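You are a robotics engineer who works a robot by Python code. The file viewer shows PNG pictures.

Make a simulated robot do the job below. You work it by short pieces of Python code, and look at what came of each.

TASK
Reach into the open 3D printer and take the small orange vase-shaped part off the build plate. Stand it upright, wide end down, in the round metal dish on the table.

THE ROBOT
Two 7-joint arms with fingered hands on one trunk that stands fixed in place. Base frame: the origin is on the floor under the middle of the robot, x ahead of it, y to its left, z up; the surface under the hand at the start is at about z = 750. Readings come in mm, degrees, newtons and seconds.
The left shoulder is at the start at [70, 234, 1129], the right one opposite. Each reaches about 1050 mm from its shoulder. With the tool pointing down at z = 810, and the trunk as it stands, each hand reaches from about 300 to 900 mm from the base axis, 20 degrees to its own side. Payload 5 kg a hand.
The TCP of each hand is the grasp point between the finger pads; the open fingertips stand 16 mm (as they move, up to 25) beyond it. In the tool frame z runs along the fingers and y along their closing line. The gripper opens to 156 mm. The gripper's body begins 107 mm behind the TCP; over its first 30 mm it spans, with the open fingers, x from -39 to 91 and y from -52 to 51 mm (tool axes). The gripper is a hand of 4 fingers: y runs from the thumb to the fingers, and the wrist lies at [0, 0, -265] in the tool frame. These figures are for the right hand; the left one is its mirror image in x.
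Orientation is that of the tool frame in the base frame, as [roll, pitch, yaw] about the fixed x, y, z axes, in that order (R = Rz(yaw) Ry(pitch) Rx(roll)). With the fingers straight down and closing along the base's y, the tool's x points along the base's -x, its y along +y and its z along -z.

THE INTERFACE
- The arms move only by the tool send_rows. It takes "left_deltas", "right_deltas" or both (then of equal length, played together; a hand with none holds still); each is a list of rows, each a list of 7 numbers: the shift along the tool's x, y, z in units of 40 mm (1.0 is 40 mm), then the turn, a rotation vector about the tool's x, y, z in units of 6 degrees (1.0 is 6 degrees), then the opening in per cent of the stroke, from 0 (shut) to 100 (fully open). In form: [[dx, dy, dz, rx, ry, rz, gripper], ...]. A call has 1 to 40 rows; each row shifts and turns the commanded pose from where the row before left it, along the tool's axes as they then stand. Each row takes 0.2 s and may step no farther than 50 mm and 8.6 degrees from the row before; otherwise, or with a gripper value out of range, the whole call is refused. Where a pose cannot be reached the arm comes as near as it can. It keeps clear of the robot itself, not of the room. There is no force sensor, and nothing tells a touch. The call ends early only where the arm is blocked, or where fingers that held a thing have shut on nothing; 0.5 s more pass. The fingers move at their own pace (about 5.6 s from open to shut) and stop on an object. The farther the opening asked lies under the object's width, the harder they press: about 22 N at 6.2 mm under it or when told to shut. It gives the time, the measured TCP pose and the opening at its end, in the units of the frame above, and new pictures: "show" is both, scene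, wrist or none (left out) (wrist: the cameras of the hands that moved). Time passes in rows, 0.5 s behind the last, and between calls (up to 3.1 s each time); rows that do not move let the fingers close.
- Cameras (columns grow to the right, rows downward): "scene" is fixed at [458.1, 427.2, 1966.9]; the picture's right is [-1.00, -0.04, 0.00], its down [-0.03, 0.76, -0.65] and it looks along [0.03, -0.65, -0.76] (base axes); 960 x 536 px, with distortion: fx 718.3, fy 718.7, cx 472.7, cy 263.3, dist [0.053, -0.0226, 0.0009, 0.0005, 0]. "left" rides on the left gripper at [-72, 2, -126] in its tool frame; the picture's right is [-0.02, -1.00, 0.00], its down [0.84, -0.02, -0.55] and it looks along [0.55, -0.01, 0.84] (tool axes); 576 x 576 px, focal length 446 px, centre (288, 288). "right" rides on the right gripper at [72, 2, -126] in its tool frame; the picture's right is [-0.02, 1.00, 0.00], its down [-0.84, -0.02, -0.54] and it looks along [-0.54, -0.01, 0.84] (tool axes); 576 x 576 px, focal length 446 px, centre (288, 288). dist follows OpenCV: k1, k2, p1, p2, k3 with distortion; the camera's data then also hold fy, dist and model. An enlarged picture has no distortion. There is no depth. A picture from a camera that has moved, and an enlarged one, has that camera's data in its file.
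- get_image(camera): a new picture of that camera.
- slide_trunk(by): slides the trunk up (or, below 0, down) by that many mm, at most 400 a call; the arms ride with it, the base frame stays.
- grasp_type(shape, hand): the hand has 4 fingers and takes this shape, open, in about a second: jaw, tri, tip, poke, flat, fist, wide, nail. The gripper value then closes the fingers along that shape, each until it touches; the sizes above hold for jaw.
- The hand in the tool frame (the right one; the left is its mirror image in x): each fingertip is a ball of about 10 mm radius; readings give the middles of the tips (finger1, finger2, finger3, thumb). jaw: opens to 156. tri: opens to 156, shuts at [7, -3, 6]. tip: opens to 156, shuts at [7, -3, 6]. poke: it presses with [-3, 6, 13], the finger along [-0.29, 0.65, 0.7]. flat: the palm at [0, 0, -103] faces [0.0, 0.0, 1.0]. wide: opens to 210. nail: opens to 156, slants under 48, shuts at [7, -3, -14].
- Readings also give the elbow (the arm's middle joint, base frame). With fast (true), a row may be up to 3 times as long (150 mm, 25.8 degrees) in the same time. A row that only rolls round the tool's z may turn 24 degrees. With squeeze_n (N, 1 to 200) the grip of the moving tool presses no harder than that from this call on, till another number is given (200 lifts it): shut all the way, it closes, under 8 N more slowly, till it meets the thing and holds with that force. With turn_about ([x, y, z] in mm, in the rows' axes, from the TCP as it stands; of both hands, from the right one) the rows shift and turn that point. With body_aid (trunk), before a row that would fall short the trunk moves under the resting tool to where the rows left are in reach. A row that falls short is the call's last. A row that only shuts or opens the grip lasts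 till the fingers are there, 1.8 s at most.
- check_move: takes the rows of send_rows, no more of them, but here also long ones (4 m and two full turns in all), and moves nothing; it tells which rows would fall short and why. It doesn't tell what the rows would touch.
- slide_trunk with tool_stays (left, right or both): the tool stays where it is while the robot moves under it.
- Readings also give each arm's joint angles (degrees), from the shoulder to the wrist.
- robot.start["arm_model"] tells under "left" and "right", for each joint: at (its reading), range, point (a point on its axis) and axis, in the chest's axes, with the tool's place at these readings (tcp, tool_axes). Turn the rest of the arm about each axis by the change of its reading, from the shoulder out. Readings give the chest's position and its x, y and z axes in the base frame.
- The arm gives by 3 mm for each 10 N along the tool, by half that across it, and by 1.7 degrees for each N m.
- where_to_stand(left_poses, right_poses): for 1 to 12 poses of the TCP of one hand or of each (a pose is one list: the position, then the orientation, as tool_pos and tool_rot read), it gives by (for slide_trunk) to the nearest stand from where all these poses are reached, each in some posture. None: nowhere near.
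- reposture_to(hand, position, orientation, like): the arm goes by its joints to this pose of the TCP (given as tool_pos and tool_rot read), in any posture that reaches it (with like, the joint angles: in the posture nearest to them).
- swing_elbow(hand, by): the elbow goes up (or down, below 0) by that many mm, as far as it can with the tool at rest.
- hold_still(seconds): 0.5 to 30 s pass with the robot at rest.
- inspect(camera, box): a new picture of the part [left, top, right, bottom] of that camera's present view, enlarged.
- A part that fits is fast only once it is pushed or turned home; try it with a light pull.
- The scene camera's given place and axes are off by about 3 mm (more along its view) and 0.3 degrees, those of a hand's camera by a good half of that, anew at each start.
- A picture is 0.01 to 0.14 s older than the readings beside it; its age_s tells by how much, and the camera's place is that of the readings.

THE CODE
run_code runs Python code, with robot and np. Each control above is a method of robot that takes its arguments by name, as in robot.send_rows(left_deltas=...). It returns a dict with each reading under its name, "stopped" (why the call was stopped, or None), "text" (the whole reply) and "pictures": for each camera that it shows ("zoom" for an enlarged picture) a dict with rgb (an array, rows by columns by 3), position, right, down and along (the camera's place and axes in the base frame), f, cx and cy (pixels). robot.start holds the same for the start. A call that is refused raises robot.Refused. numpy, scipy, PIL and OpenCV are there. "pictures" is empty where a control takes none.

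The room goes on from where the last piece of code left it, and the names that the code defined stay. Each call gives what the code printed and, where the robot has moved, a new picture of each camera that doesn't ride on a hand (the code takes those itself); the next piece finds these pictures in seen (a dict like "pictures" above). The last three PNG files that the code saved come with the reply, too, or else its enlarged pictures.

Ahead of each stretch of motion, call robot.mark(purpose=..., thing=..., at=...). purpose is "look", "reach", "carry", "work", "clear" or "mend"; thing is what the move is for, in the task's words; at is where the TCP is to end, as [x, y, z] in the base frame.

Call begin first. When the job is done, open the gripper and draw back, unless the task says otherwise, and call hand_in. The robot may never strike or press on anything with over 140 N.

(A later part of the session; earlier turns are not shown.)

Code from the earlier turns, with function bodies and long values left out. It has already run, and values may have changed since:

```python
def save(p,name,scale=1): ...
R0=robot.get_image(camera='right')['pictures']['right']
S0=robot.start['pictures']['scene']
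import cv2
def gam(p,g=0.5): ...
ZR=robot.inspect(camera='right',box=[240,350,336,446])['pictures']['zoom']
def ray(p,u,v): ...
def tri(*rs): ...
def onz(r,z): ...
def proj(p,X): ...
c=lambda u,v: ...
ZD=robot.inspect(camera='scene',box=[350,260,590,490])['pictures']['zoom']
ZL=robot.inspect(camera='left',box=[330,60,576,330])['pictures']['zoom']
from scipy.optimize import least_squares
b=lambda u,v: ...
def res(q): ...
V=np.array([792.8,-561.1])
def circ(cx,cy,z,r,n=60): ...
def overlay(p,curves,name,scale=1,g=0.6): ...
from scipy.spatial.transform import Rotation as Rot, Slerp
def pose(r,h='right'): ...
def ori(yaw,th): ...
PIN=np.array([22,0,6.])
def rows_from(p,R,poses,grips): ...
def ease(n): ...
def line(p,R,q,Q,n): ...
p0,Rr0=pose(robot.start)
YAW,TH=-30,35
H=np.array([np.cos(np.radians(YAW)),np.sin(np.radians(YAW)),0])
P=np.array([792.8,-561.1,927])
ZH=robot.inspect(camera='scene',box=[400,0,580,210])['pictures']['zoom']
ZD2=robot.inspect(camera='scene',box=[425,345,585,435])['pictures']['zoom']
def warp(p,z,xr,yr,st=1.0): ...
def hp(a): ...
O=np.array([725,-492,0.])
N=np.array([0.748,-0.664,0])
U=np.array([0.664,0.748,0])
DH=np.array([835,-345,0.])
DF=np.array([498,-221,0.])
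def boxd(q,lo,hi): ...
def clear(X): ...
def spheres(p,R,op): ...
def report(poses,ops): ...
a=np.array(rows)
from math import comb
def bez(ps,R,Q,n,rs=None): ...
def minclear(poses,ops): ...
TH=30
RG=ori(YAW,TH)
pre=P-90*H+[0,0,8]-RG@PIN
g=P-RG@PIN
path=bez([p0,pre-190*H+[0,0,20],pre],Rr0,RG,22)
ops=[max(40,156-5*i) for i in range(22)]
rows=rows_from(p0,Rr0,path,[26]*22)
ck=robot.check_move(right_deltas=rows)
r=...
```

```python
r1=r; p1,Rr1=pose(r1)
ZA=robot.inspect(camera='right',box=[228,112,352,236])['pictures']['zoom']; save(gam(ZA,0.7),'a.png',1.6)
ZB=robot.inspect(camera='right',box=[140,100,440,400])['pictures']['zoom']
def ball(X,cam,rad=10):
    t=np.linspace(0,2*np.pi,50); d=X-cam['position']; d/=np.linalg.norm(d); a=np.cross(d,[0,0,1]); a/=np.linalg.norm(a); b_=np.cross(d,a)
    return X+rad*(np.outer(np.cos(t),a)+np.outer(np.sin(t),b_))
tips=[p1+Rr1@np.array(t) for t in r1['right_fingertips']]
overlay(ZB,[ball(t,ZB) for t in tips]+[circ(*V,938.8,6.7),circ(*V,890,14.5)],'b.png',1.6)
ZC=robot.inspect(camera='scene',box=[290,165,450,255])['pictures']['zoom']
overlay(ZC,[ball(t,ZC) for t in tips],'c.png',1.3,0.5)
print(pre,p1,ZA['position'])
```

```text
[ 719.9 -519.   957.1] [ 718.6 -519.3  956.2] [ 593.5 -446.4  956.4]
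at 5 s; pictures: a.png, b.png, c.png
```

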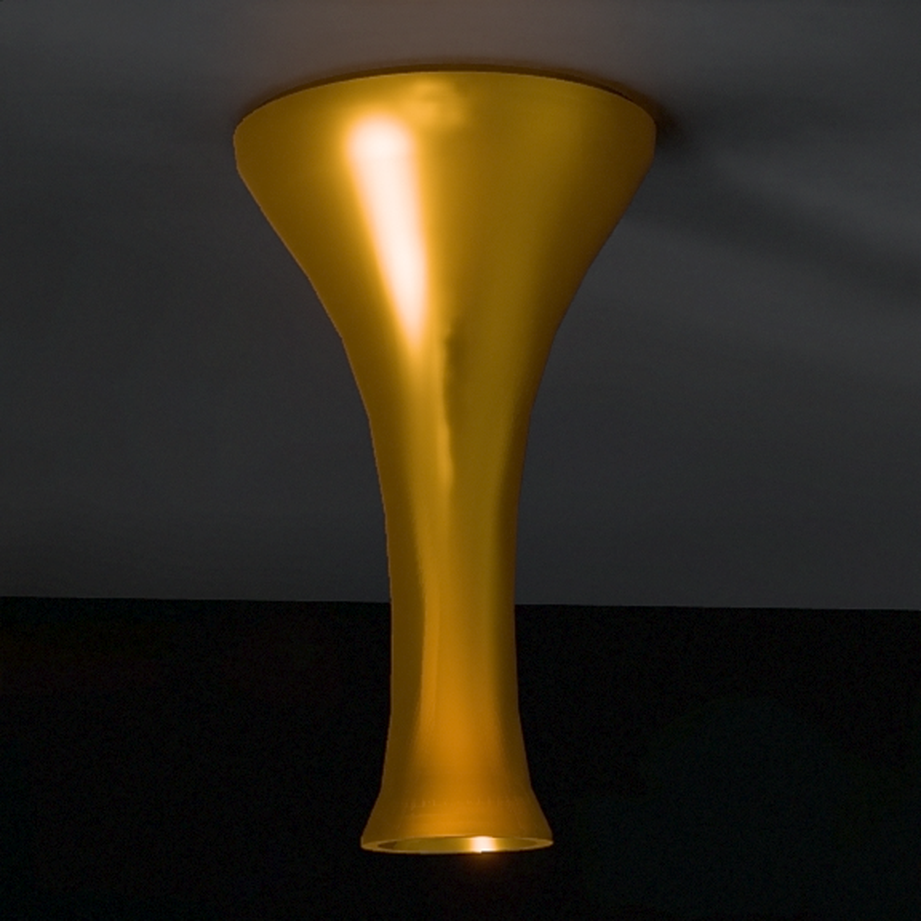

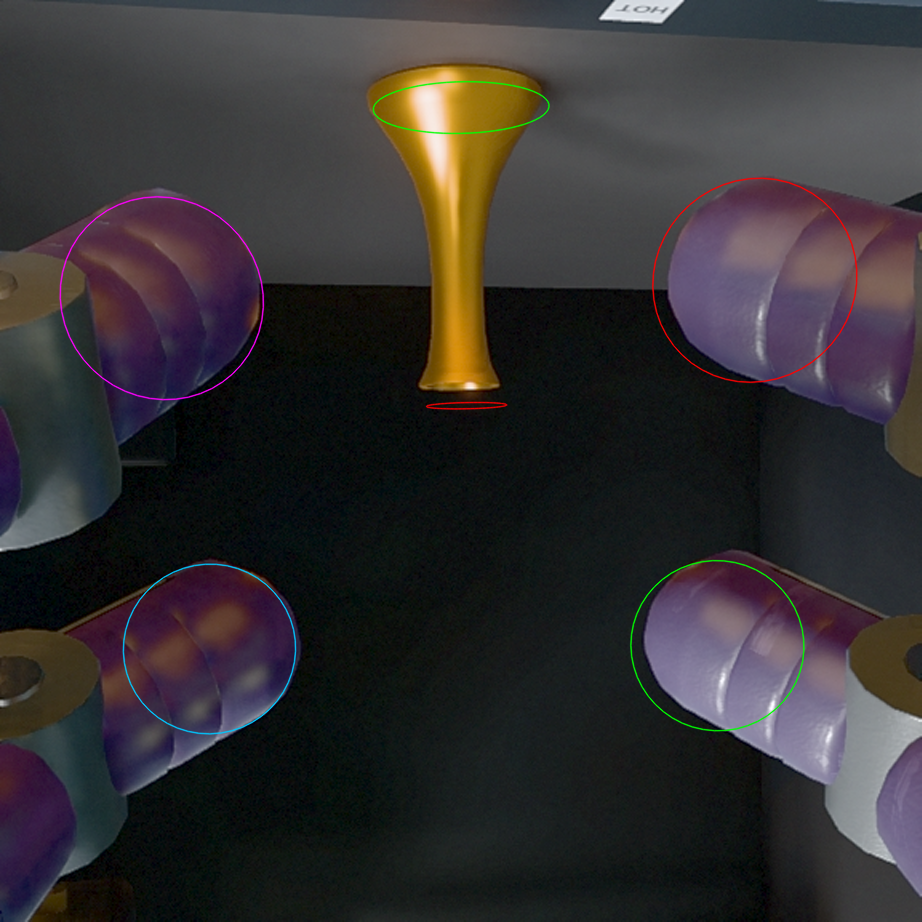

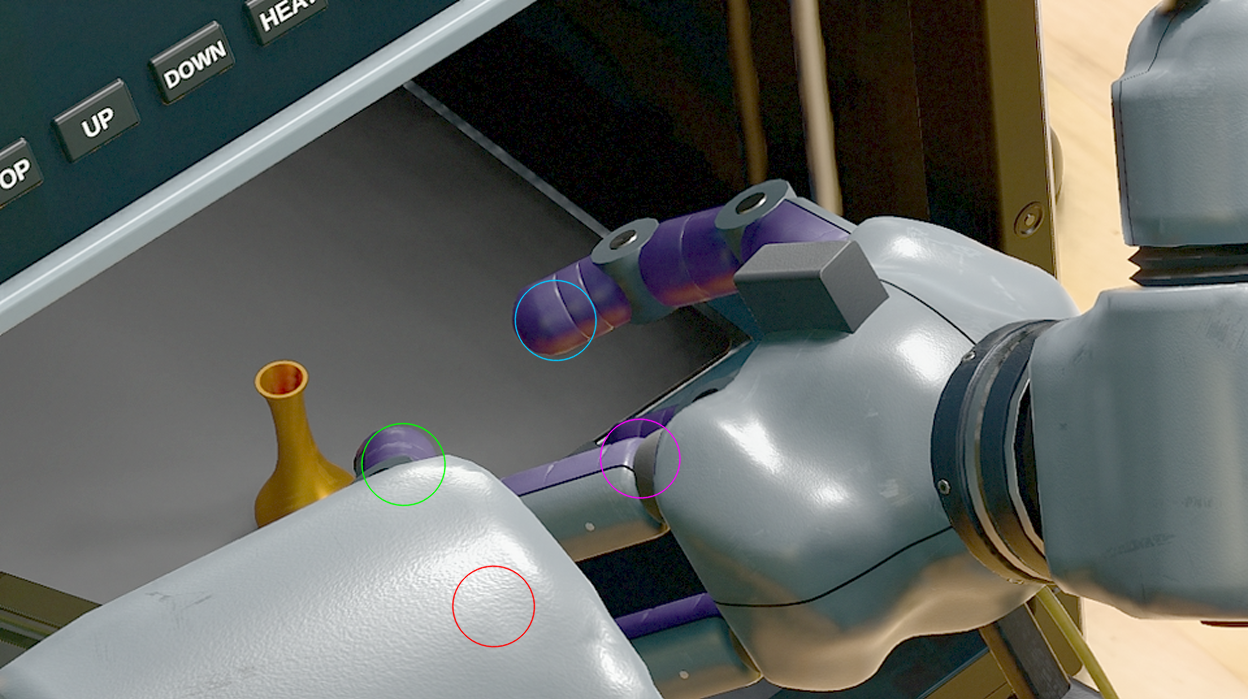

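```python
a_=lambda u,v: ray(ZA,u/1.6,v/1.6)
T2=tri(a_(457,844),ray(ZR,284.5,405.5)); print('hand views',T2)
T3=tri(a_(457,844),ray(ZR,284.5,405.5),ray(ZC,(281+3)/1.3,(379+3)/1.3)); print('three',T3)
print('hand+scene',tri(a_(457,844),ray(ZC,(281+3)/1.3,(379+3)/1.3)))
def onaxis(r,V):
    o,d=r; t=((V-o[:2])@d[:2])/(d[:2]@d[:2]); return o+t*d
V=T3[0][:2]
for (ul,ur,v) in [(235,656,135),(340,556,335),(370,531,420),(385,518,520),(391,514,600),(392,515,660),(388,522,730),(380,532,790),(361,553,843)]:
    A,B=onaxis(a_(ul,v),V),onaxis(a_(ur,v),V); print((A+B)/2,round(np.linalg.norm(A-B),1))
```

```text
hand views (array([ 793.7, -561.7,  936.1]), [1.2, 1.2])
three (array([ 793.1, -561.8,  936.6]), [1.3, 1.4, 0.7])
hand+scene (array([ 793.5, -563.1,  935.7]), [0.4, 0.4])
[ 792.1 -561.8  887.5] 28.7
[ 792.6 -562.2  900.8] 14.8
[ 792.7 -562.2  906.5] 11.1
[ 792.7 -562.3  913.3] 9.2
[ 792.7 -562.3  918.8] 8.5
[ 792.7 -562.3  922.9] 8.5
[ 792.7 -562.3  927.7] 9.3
[ 792.7 -562.3  931.8] 10.5
[ 792.6 -562.3  935.4] 13.3
at 5 s; pictures: none, as the robot has not moved
```

```python
P=np.array([793.2,-562.9,922.0]); g=P-RG@PIN
path=line(p1,Rr1,g,RG,9); report(path,[24]*9)
robot.mark(purpose='reach',thing='small orange vase-shaped part',at=[float(v) for v in g])
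r2=robot.send_rows(right_deltas=rows_from(p1,Rr1,path,[15]*9))
def brief(r): print({k:r[k] for k in r if k.startswith('right') or k in('stopped','time')})
brief(r2); p2,Rr2=pose(r2); print(g)
tips=[p2+Rr2@np.array(t) for t in r2['right_fingertips']]
ZB2=robot.inspect(camera='right',box=[180,50,400,270])['pictures']['zoom']
overlay(ZB2,[ball(t,ZB2) for t in tips]+[circ(*P[:2],935.5,6.7),circ(*P[:2],887,14.4)],'a.png',1.6)
ZC2=robot.inspect(camera='scene',box=[270,165,430,255])['pictures']['zoom']
overlay(ZC2,[ball(t,ZC2) for t in tips],'b.png',1.3,0.5)
```

```text
{'lintel': (43, 6), 'rwall': (66, 2), 'lwall': (113, 8), 'plate': (19, 7), 'sill': (115, 7), 'door': (95, 0), 'table': (155, 7), 'rim': (207, 0)}
{'stopped': None, 'time': 7.1, 'right_tool_pos': [798.7, -565.6, 944.0], 'right_tool_rot': [179.6, 60.0, 149.9], 'right_opening': 23.7, 'right_shape': 'jaw', 'right_fingertips': [[21.7, 20.8, 5.9], [-21.9, 20.8, 6.5], [-21.9, -20.9, 6.3], [22.0, -21.4, 6.2]], 'right_joint angles': [33.2, 62.5, -17.6, 90.8, -152.3, 60.5, 133.7], 'right_elbow': [191.5, -540.6, 1001.4], "right joints allow a turn about the tool's z of": [50.0, -320.0]}
[ 798.2 -565.8  944.1]
at 7 s; pictures: scene, a.png, b.png
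```

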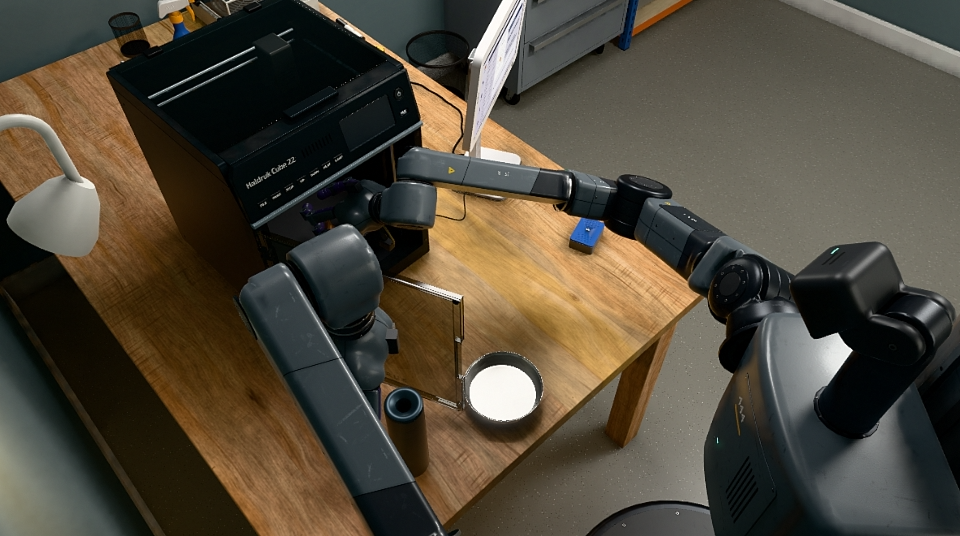

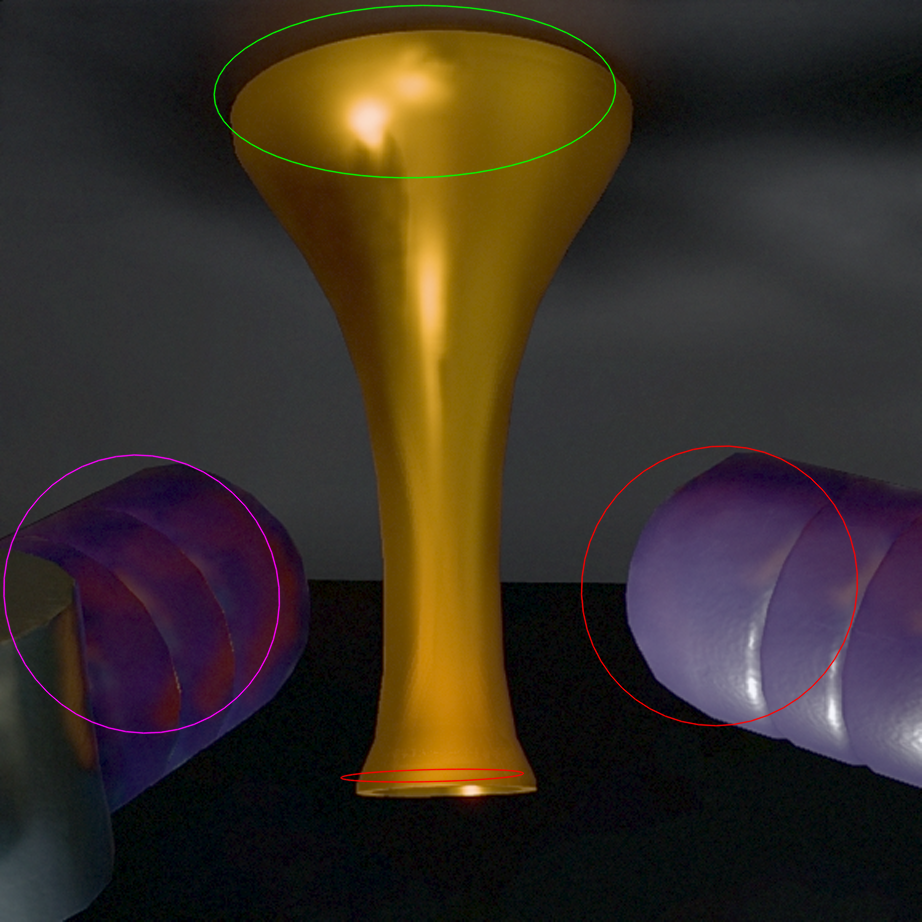

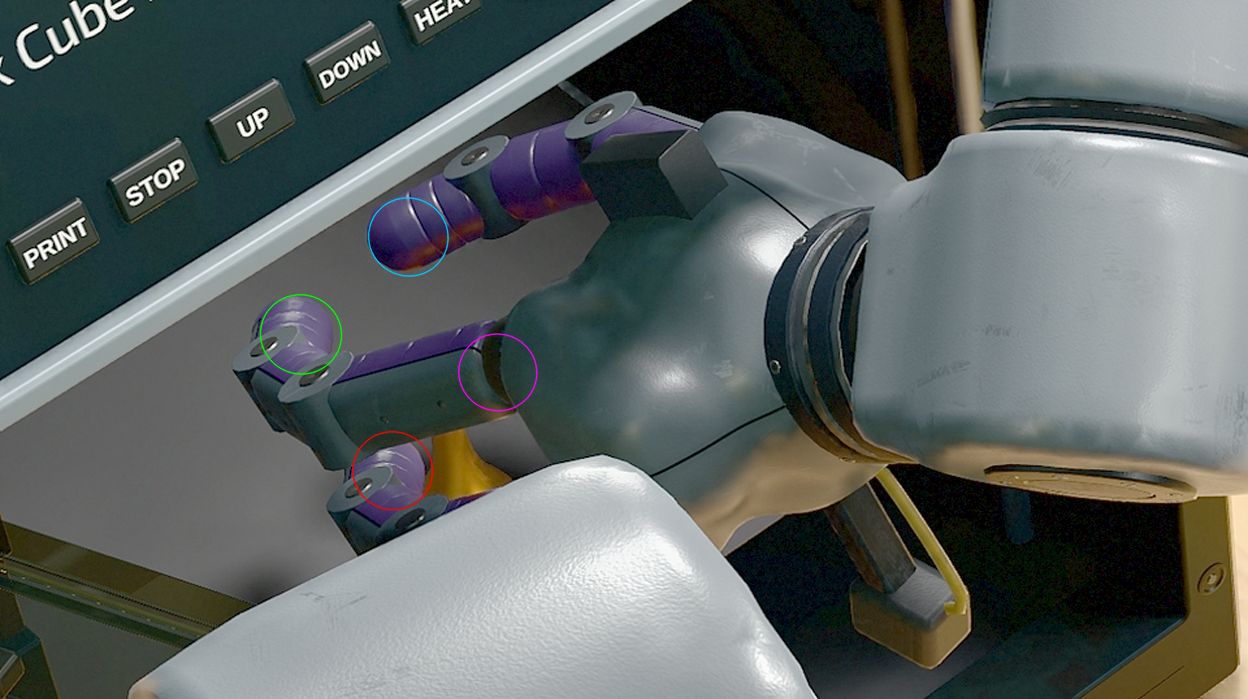

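```python
robot.mark(purpose='reach',thing='small orange vase-shaped part',at=[float(v) for v in p2-2*Rr2[:,1]])
r3=robot.send_rows(right_deltas=[[0,-2/40,0,0,0,0,12],[0,0,0,0,0,0,0]],squeeze_n=7)
brief(r3); p3,Rr3=pose(r3)
ZB3=robot.inspect(camera='right',box=[180,50,400,270])['pictures']['zoom']; save(gam(ZB3,0.6),'a.png',1.6)
save(gam(robot.get_image(camera='right')['pictures']['right'],0.6),'b.png',1.4)
ZC3=robot.inspect(camera='scene',box=[270,165,430,255])['pictures']['zoom']; save(gam(ZC3,0.5),'c.png',1.3)
```

```text
{'stopped': None, 'time': 8.9, 'right_tool_pos': [798.3, -567.0, 943.9], 'right_tool_rot': [179.6, 60.1, 149.8], 'right_opening': 3.6, 'right_shape': 'jaw', 'right_fingertips': [[22.2, 12.5, 6.6], [-21.4, 7.3, 5.4], [-22.0, -7.0, 5.3], [21.7, -11.2, 6.5]], 'right_joint angles': [32.7, 62.9, -17.4, 90.9, -152.0, 60.2, 133.8], 'right_elbow': [186.9, -544.5, 1007.5], "right joints allow a turn about the tool's z of": [50.0, -320.0]}
at 9 s; pictures: scene, a.png, b.png, c.png
```

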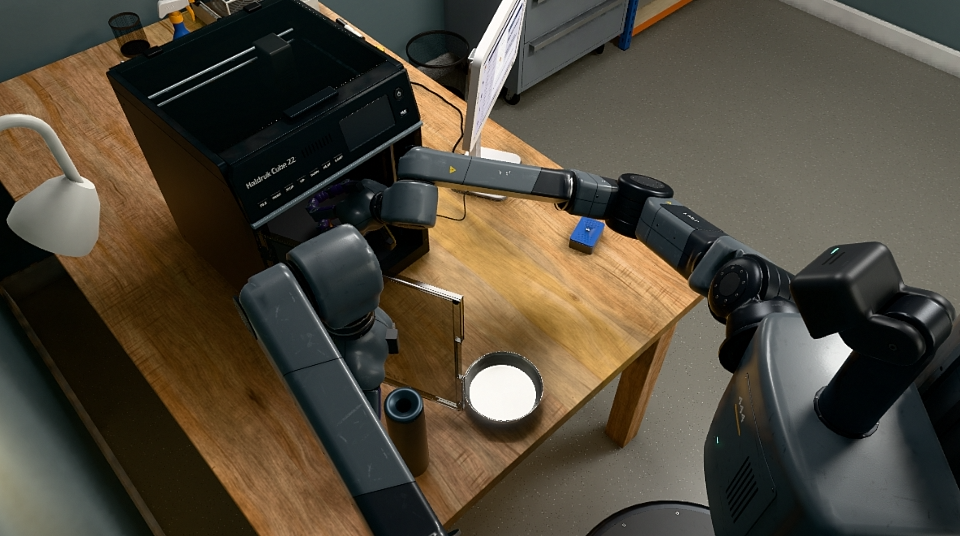

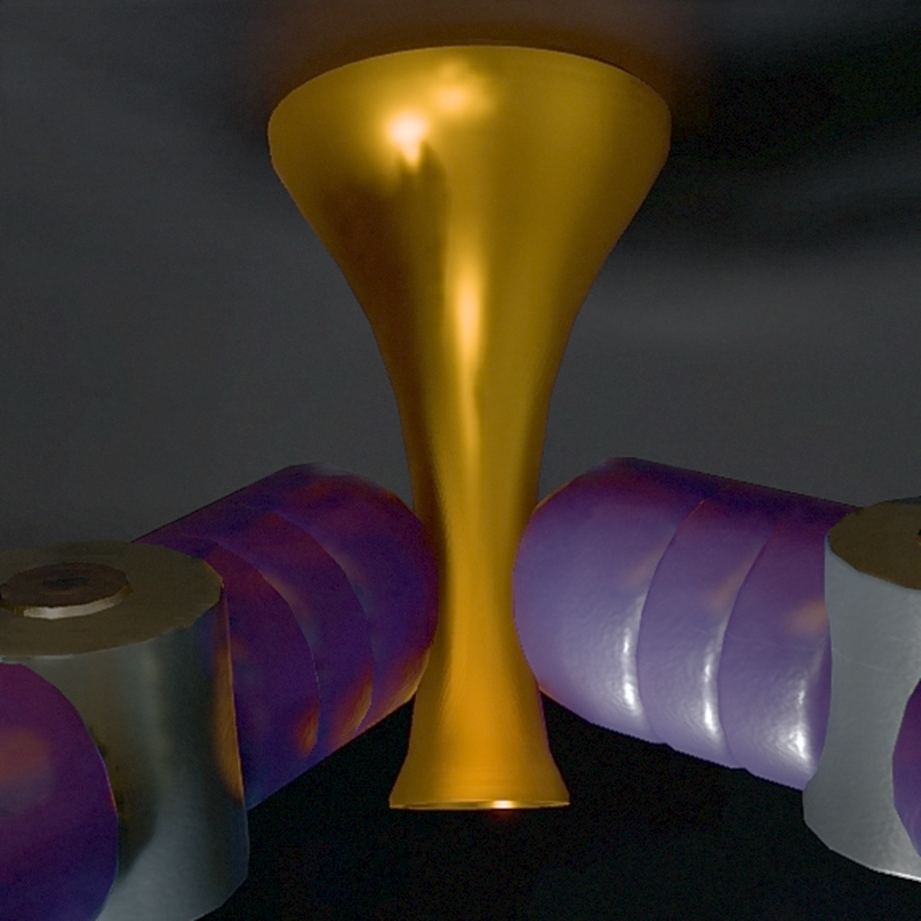

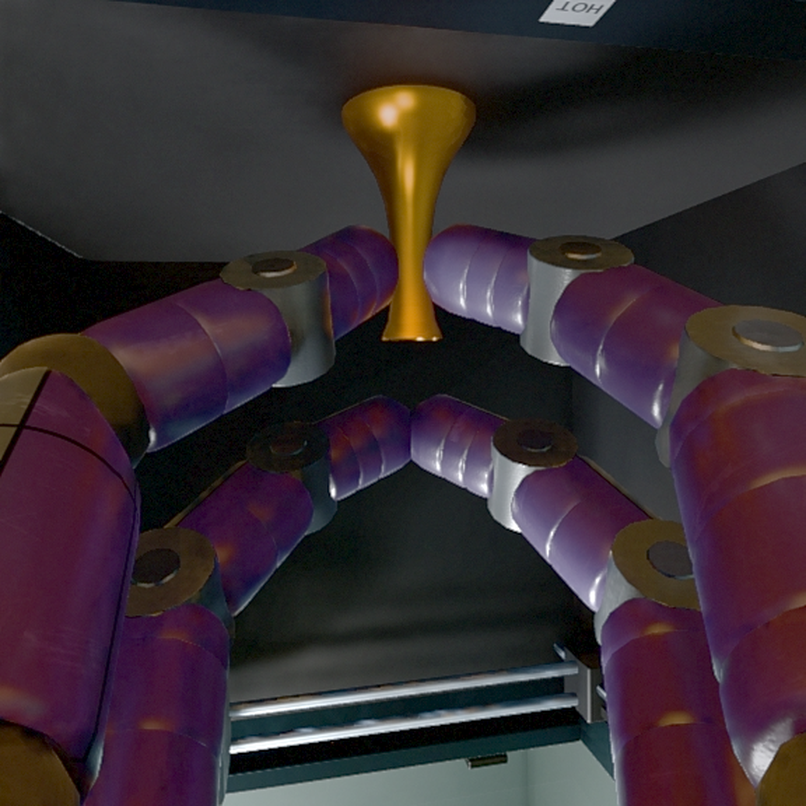

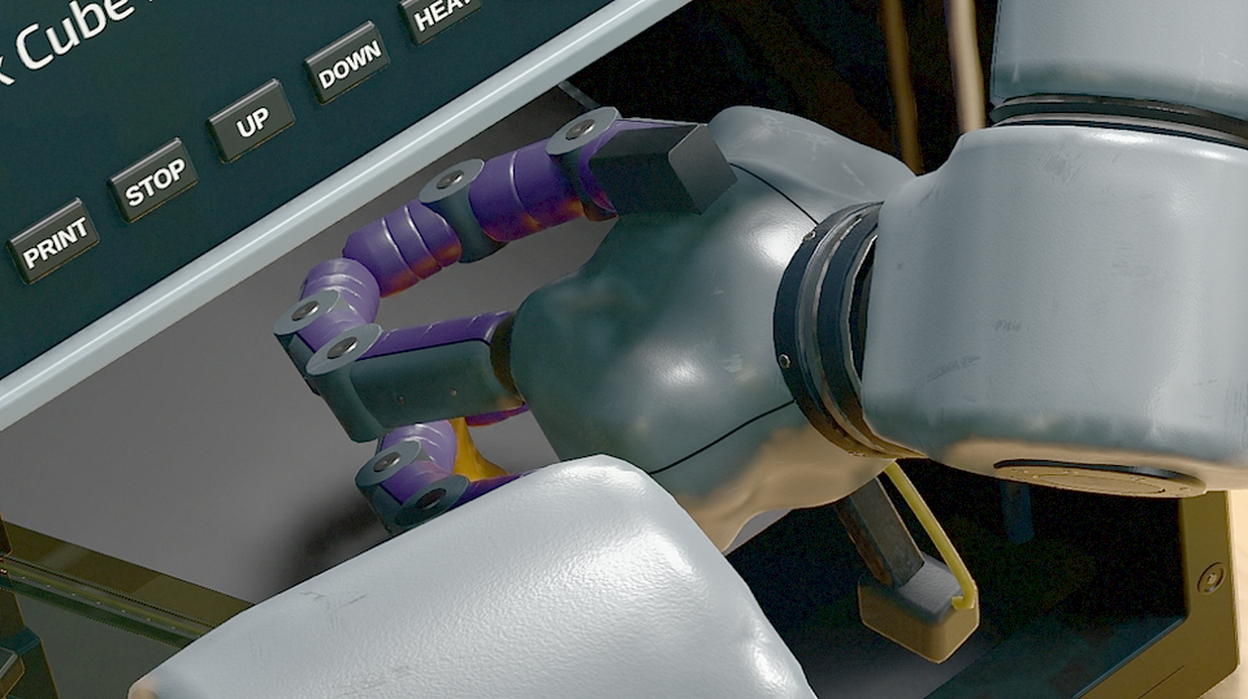

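```python
up=p3+[0,0,18]
robot.mark(purpose='carry',thing='small orange vase-shaped part',at=[float(v) for v in up])
r4=robot.send_rows(right_deltas=rows_from(p3,Rr3,line(p3,Rr3,up,Rr3,4),[0]*4))
brief(r4); p4,Rr4=pose(r4)
ZB4=robot.inspect(camera='right',box=[180,50,400,270])['pictures']['zoom']; save(gam(ZB4,0.6),'a.png',1.6)
save(gam(robot.get_image(camera='right')['pictures']['right'],0.6),'b.png',1.4)
```

```text
{'stopped': None, 'time': 10.0, 'right_tool_pos': [798.3, -567.1, 963.6], 'right_tool_rot': [179.6, 60.0, 149.8], 'right_opening': 3.1, 'right_shape': 'jaw', 'right_fingertips': [[22.2, 12.5, 6.6], [-21.4, 7.3, 5.4], [-22.0, -7.0, 5.3], [21.7, -11.2, 6.5]], 'right_joint angles': [34.7, 63.4, -17.8, 91.1, -150.9, 61.6, 132.9], 'right_elbow': [190.8, -542.5, 1012.0], "right joints allow a turn about the tool's z of": [50.0, -320.0]}
at 10 s; pictures: scene, a.png, b.png
```

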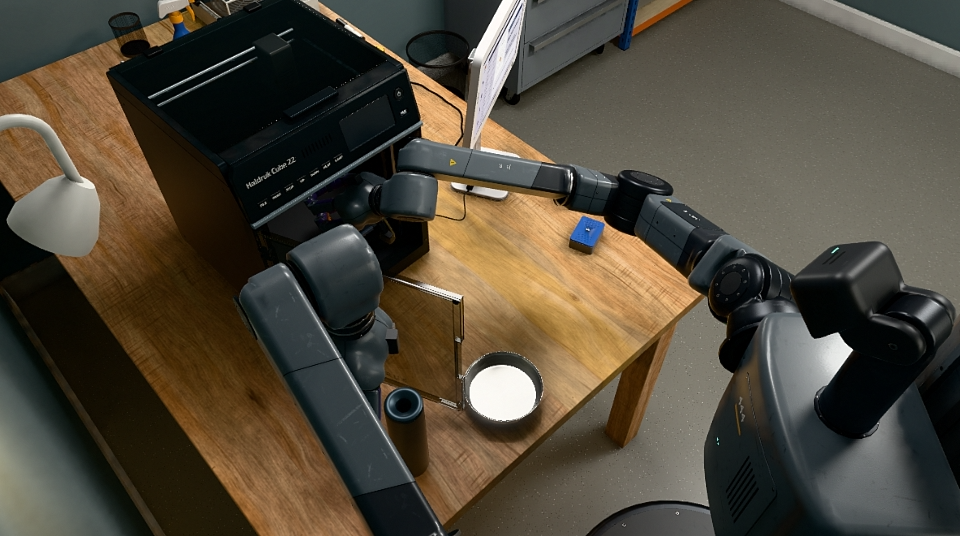

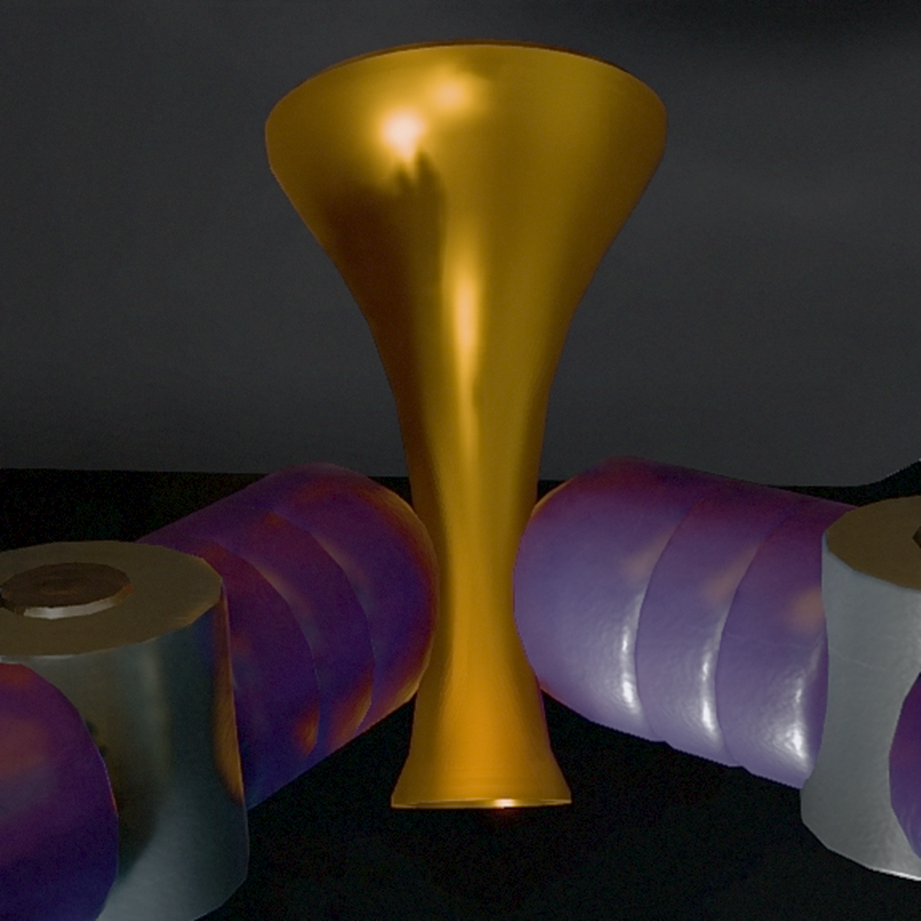

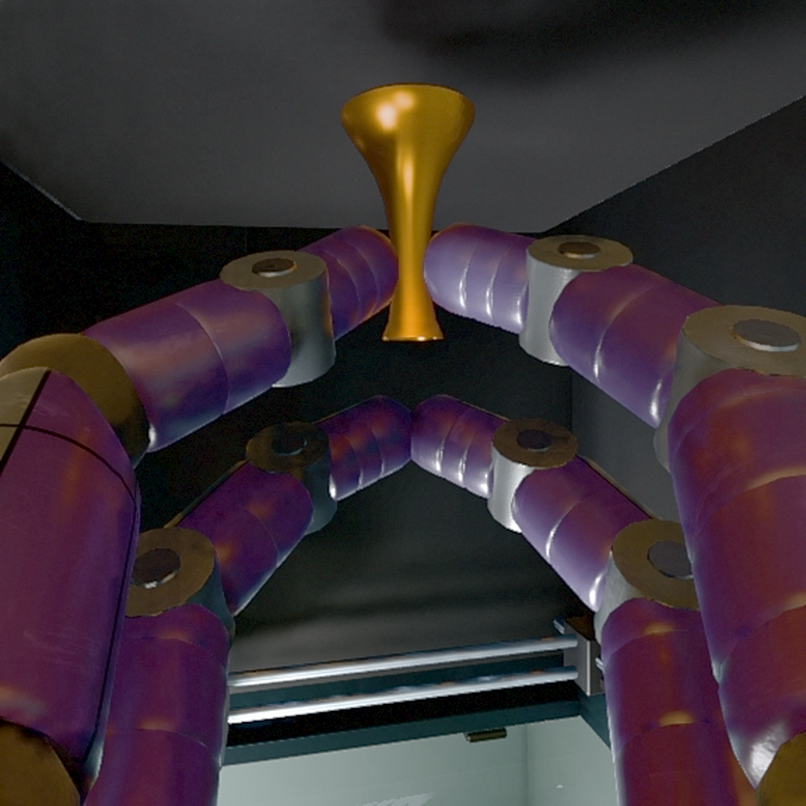

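```python
print('monitor corner?',tri(ray(R0,36,172),ray(seen['scene'],467,148)))
pin4=p4+Rr4@PIN
D=np.array([430,-273,858.]); YD=55
def carry(n=28):
    ps=[pin4,pin4-230*H,np.array([470,-400,925.]),D]; out=[]
    for s in ease(n):
        q=sum(comb(3,i)*s**i*(1-s)**(3-i)*ps[i] for i in range(4))
        u=np.clip((s-0.12)/0.88,0,1); w=u*u/(0.4*0.9) if u<0.2 else (u-0.1)/0.9
        R=Rot.from_euler('z',(YD-YAW)*w,degrees=True).as_matrix()@Rr4
        out.append((q-R@PIN,R))
    return out
path=carry(); report(path,[5]*len(path))
for p,R in path[::3]: print(p+R@PIN,p+R@[0,0,-265])
rows=rows_from(p4,Rr4,path,[0]*len(path)); a=np.array(rows)
print(np.linalg.norm(a[:,:3],axis=1).max()*40,np.linalg.norm(a[:,3:6],axis=1).max()*6)
pe,Re=path[-1]
print(robot.check_move(right_deltas=rows_from(p4,Rr4,path+[(pe-[0,0,35],Re),(pe-[0,0,72],Re)],[0]*30))['text'])
report([(pe-[0,0,35],Re),(pe-[0,0,72],Re)],[40,40])
```

```text
monitor corner? (array([ 514.5, -719.4,  979.5]), [6.4, 6.4])
{'lintel': (24, 0), 'rwall': (68, 6), 'lwall': (119, 0), 'plate': (38, 1), 'sill': (133, 7), 'door': (42, 27), 'table': (91, 27), 'rim': (71, 22)}
[ 791.1 -562.9  941.5] [ 596.8 -452.  1096.1]
[ 760.9 -545.6  941.4] [ 566.6 -434.7 1095.9]
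[ 705.5 -514.5  940.2] [ 510.4 -405.  1094.8]
[ 638.5 -476.8  936.5] [ 429.3 -397.6 1091. ]
[ 572.2 -436.7  928.6] [ 349.1 -420.6 1083.2]
[ 515.8 -395.5  915.7] [ 297.8 -446.  1070.3]
[ 474.1 -354.   898.5] [ 278.7 -463.  1053. ]
[ 447.7 -315.   879.7] [ 283.  -466.4 1034.2]
[ 434.1 -284.9  864.3] [ 295.9 -460.9 1018.8]
[ 430. -273.  858.] [ 302.6 -456.9 1012.5]
26.460885291049934 5.73968088317579
every row is in reach
right fingertips at the last pose, as now bent (base frame): [[421.0, -265.0, 784.0], [437.0, -250.0, 822.0], [449.0, -258.0, 822.0], [440.0, -278.0, 784.0]]
{'lintel': (292, 0), 'rwall': (276, 0), 'lwall': (342, 1), 'plate': (333, 0), 'sill': (290, 1), 'door': (40, 0), 'table': (19, 1), 'rim': (8, 1)}
at 10 s; pictures: scene
```

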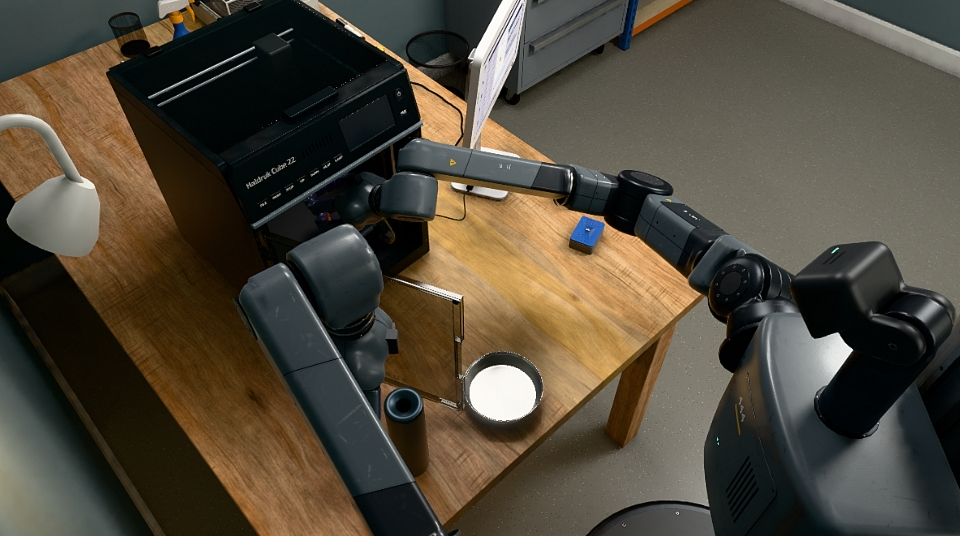

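```python
robot.mark(purpose='carry',thing='small orange vase-shaped part',at=[float(v) for v in pe])
r5=robot.send_rows(right_deltas=rows,show='wrist')
brief(r5); p5,Rr5=pose(r5); print(p5+Rr5@PIN)
R5=r5['pictures']['right']; save(gam(R5,0.7),'a.png',1.6)
ZB5=robot.inspect(camera='right',box=[180,50,400,270])['pictures']['zoom']; save(gam(ZB5,0.6),'b.png',1.6)
ZD5=robot.inspect(camera='scene',box=[425,335,605,435])['pictures']['zoom']; save(gam(ZD5,0.7),'c.png',1.3)
```

```text
{'stopped': None, 'time': 16.0, 'right_tool_pos': [434.8, -268.6, 877.9], 'right_tool_rot': [179.8, 59.8, -125.1], 'right_opening': 3.1, 'right_shape': 'jaw', 'right_fingertips': [[22.2, 12.5, 6.6], [-21.4, 7.3, 5.4], [-22.0, -7.0, 5.3], [21.7, -11.2, 6.5]], 'right_joint angles': [6.9, 135.0, -40.8, 133.5, -142.2, -36.6, 137.5], 'right_elbow': [68.2, -495.9, 1361.4], "right joints allow a turn about the tool's z of": [50.0, -320.0]}
[ 431.4 -273.4  855.9]
at 16 s; pictures: scene, a.png, b.png, c.png
```

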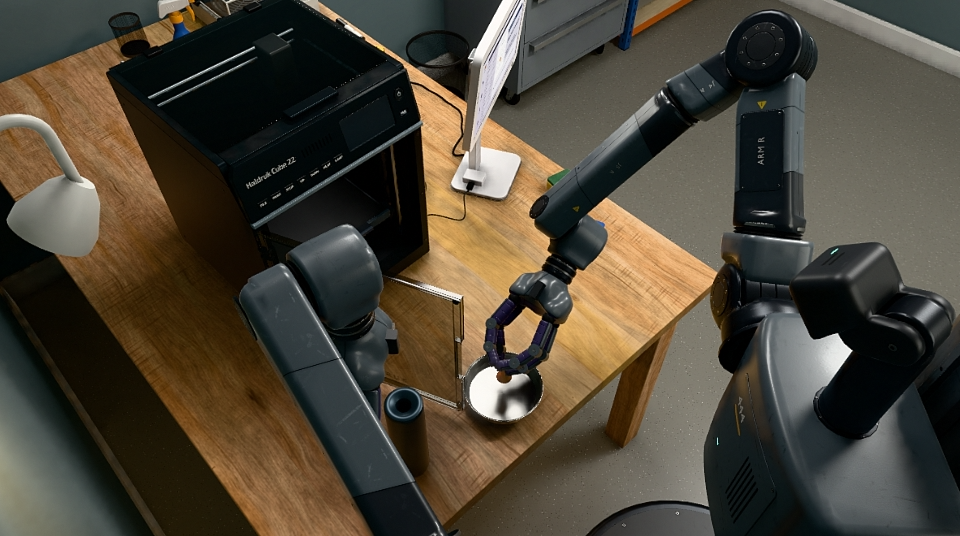

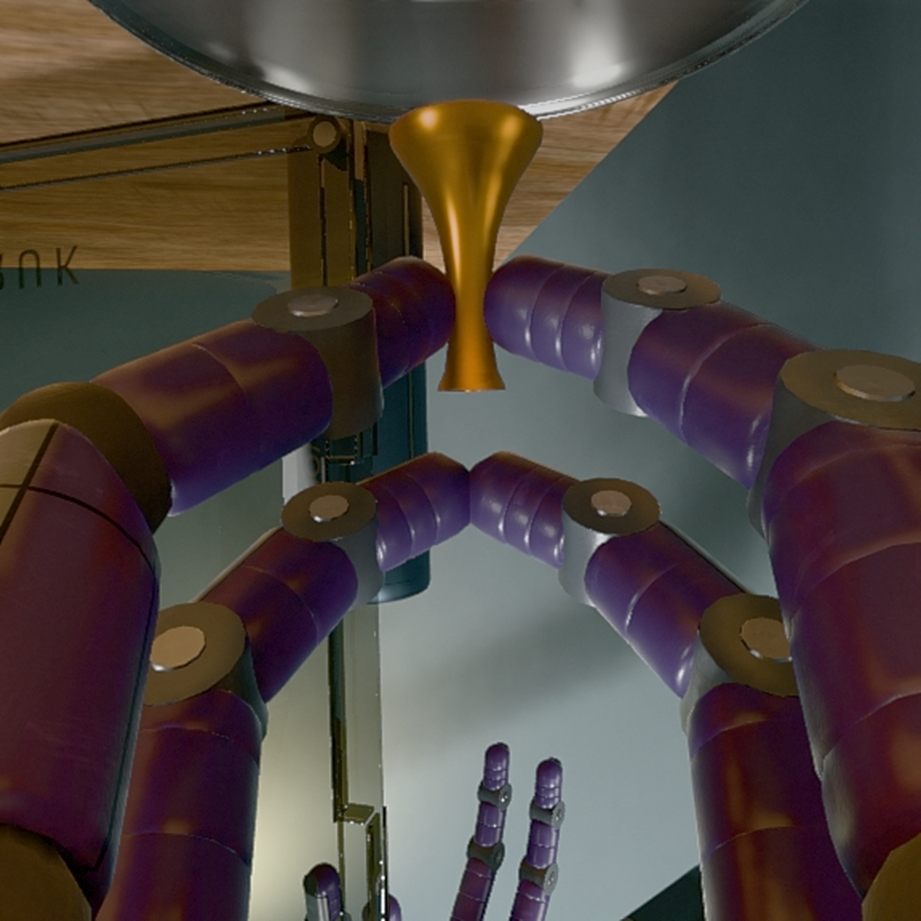

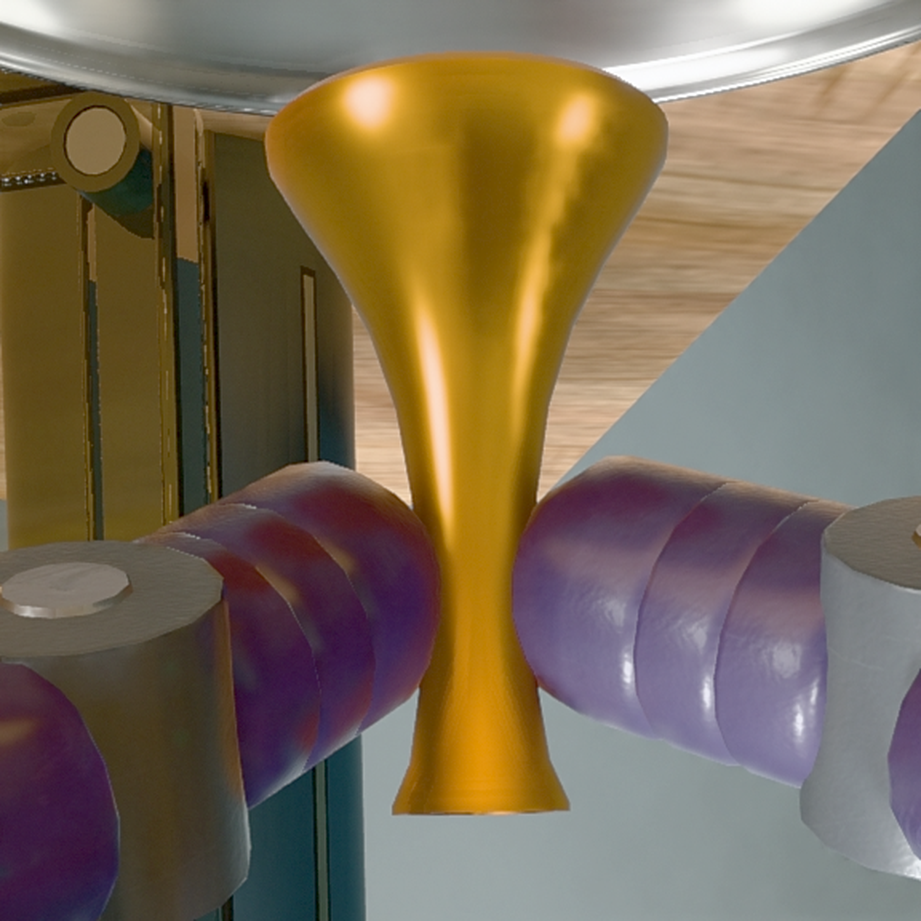

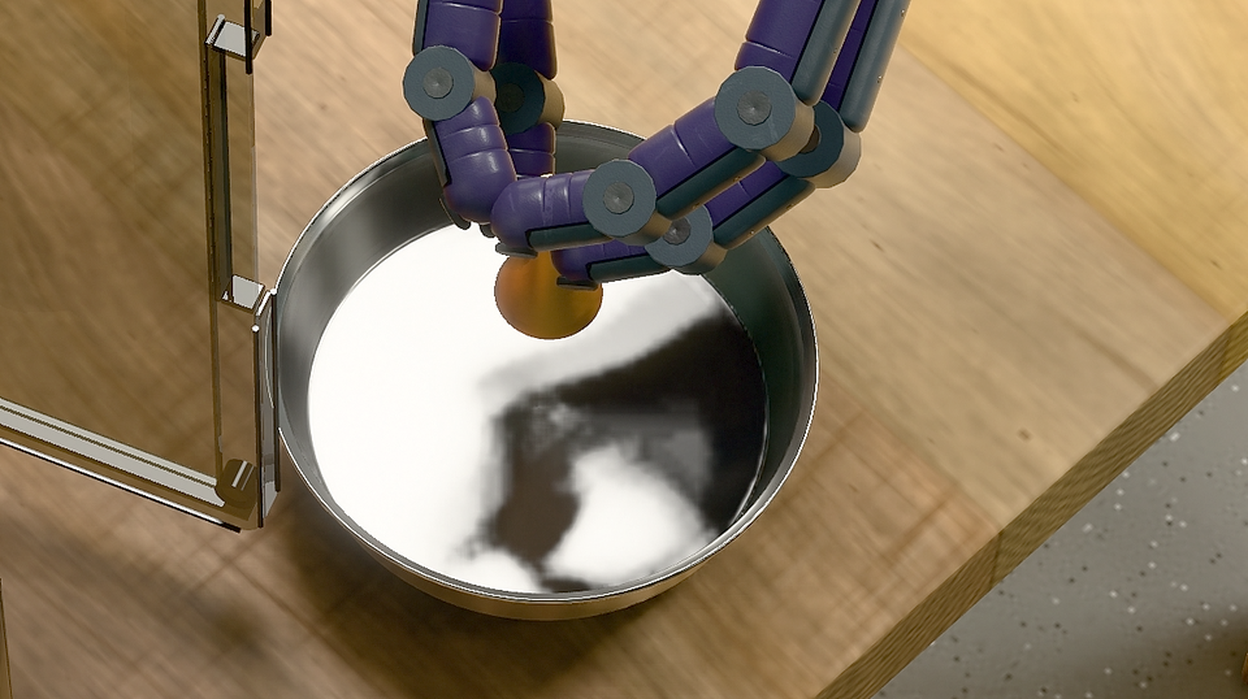

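```python
ZE=robot.inspect(camera='right',box=[476,0,576,100])['pictures']['zoom']
rimS2=[(603,50),(920,322),(620,594),(400,118),(812,124),(838,510),(400,519),(325,215)]
rim5=[(90,0),(160,55),(240,91),(330,113),(560,116),(660,89),(740,50),(805,2)]
def res(q):
    out=[]
    for u,v in rimS2: out.append(np.linalg.norm(onz(ray(ZD2,(u+3)/1.3,(v+3)/1.3),q[2])[:2]-q[:2])-q[3])
    for u,v in rim5: out.append(0.5*(np.linalg.norm(onz(ray(R5,u/1.6,v/1.6),q[2])[:2]-q[:2])-q[3]))
    for u,v in [(517,25),(528,68),(560,95)]: out.append(0.5*(np.linalg.norm(onz(ray(R0,u,v),q[2])[:2]-q[:2])-q[3]))
    return out
f=least_squares(res,[430,-275,790,75]);print('rim',f.x,np.array(f.fun)); RIM=f.x
print('floor on axis (scene)',onaxis(ray(ZD2,609/1.3,380/1.3),RIM[:2]),'(left cam)',onaxis(b(560,644),RIM[:2]))
tips=[p5+Rr5@np.array(t) for t in r5['right_fingertips']]
pin5=p5+Rr5@PIN
overlay(ZD5,[circ(*RIM,n=120),circ(*pin5[:2],pin5[2]-34,14.4)]+[ball(t,ZD5) for t in tips],'a.png',1.3,0.7)
overlay(R5,[circ(*RIM,n=120)],'b.png',1.6,0.7)
overlay(ZL,[circ(*RIM,n=120)],'c.png',1.6,0.7)
```

```text
rim [ 430.4 -272.4  791.6   74.4] [ 1.1 -0.2  0.   0.7 -0.2 -0.6  0.6 -0.1 -0.5 -0.  -0.4 -1.4 -0.1  0.5
  0.5  0.4 -0.8 -1.3  0.6]
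floor on axis (scene) [ 430.6 -272.4  761.8] (left cam) [ 428.9 -270.8  765. ]
at 16 s; pictures: a.png, b.png, c.png
```

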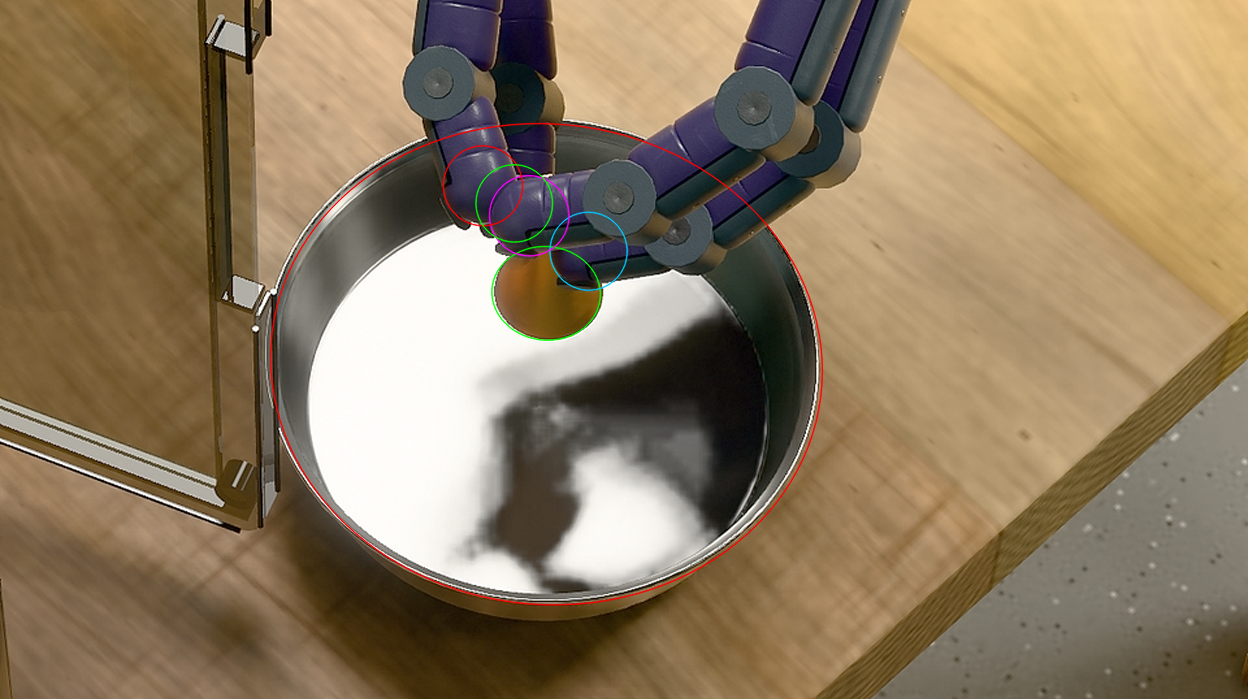

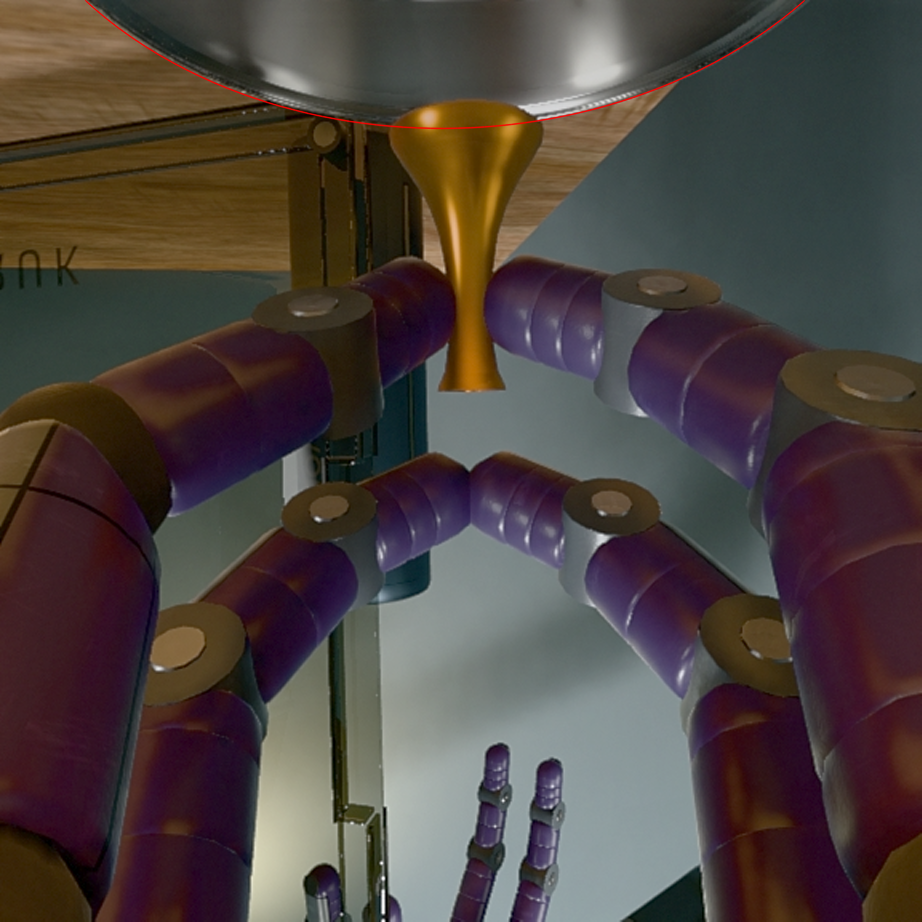

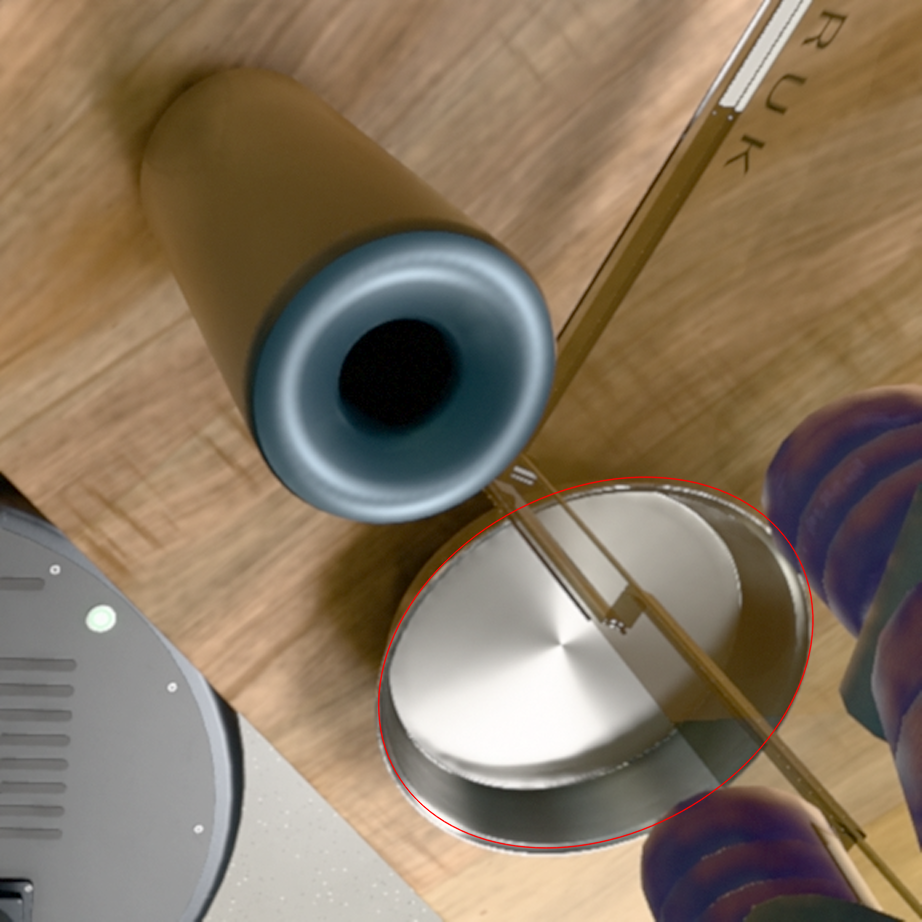

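```python
fl=[(600,154),(347,380),(863,385),(415,224),(790,229),(836,490),(372,478),(500,172),(700,172)]
f=least_squares(lambda q:[np.linalg.norm(onz(ray(ZD2,(u+3)/1.3,(v+3)/1.3),q[0])[:2]-RIM[:2])-q[1] for u,v in fl],[760,62]); print('floor outline',f.x,np.array(f.fun))
q=np.array([430.4,-273.4,805.])-Rr5@PIN
robot.mark(purpose='carry',thing='small orange vase-shaped part',at=[float(v) for v in q])
r6=robot.send_rows(right_deltas=rows_from(p5,Rr5,line(p5,Rr5,q,Rr5,7),[0]*7))
brief(r6); p6,Rr6=pose(r6); pin6=p6+Rr6@PIN; print(pin6)
R6=robot.get_image(camera='right')['pictures']['right']
overlay(R6,[circ(*RIM,n=120),circ(*RIM[:2],*f.x,n=120)],'a.png',1.8,0.7)
ZB6=robot.inspect(camera='right',box=[220,0,360,140])['pictures']['zoom']; save(gam(ZB6,0.7),'b.png',1.6)
ZD6=robot.inspect(camera='scene',box=[425,345,585,435])['pictures']['zoom']; save(gam(ZD6,0.8),'c.png',1.3)
```

```text
floor outline [762.5  63.2] [ 0.3  0.4 -0.8  0.3 -0.7 -0.6  0.8  0.2  0.1]
{'stopped': None, 'time': 17.8, 'right_tool_pos': [432.8, -267.2, 826.5], 'right_tool_rot': [179.8, 60.1, -125.4], 'right_opening': 3.1, 'right_shape': 'jaw', 'right_fingertips': [[22.2, 12.5, 6.6], [-21.4, 7.3, 5.4], [-22.0, -7.0, 5.3], [21.7, -11.2, 6.5]], 'right_joint angles': [-0.1, 127.4, -40.6, 129.8, -141.3, -34.0, 129.8], 'right_elbow': [93.6, -525.0, 1326.4], "right joints allow a turn about the tool's z of": [60.0, -320.0]}
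[ 429.4 -271.9  804.4]
at 18 s; pictures: scene, a.png, b.png, c.png
```

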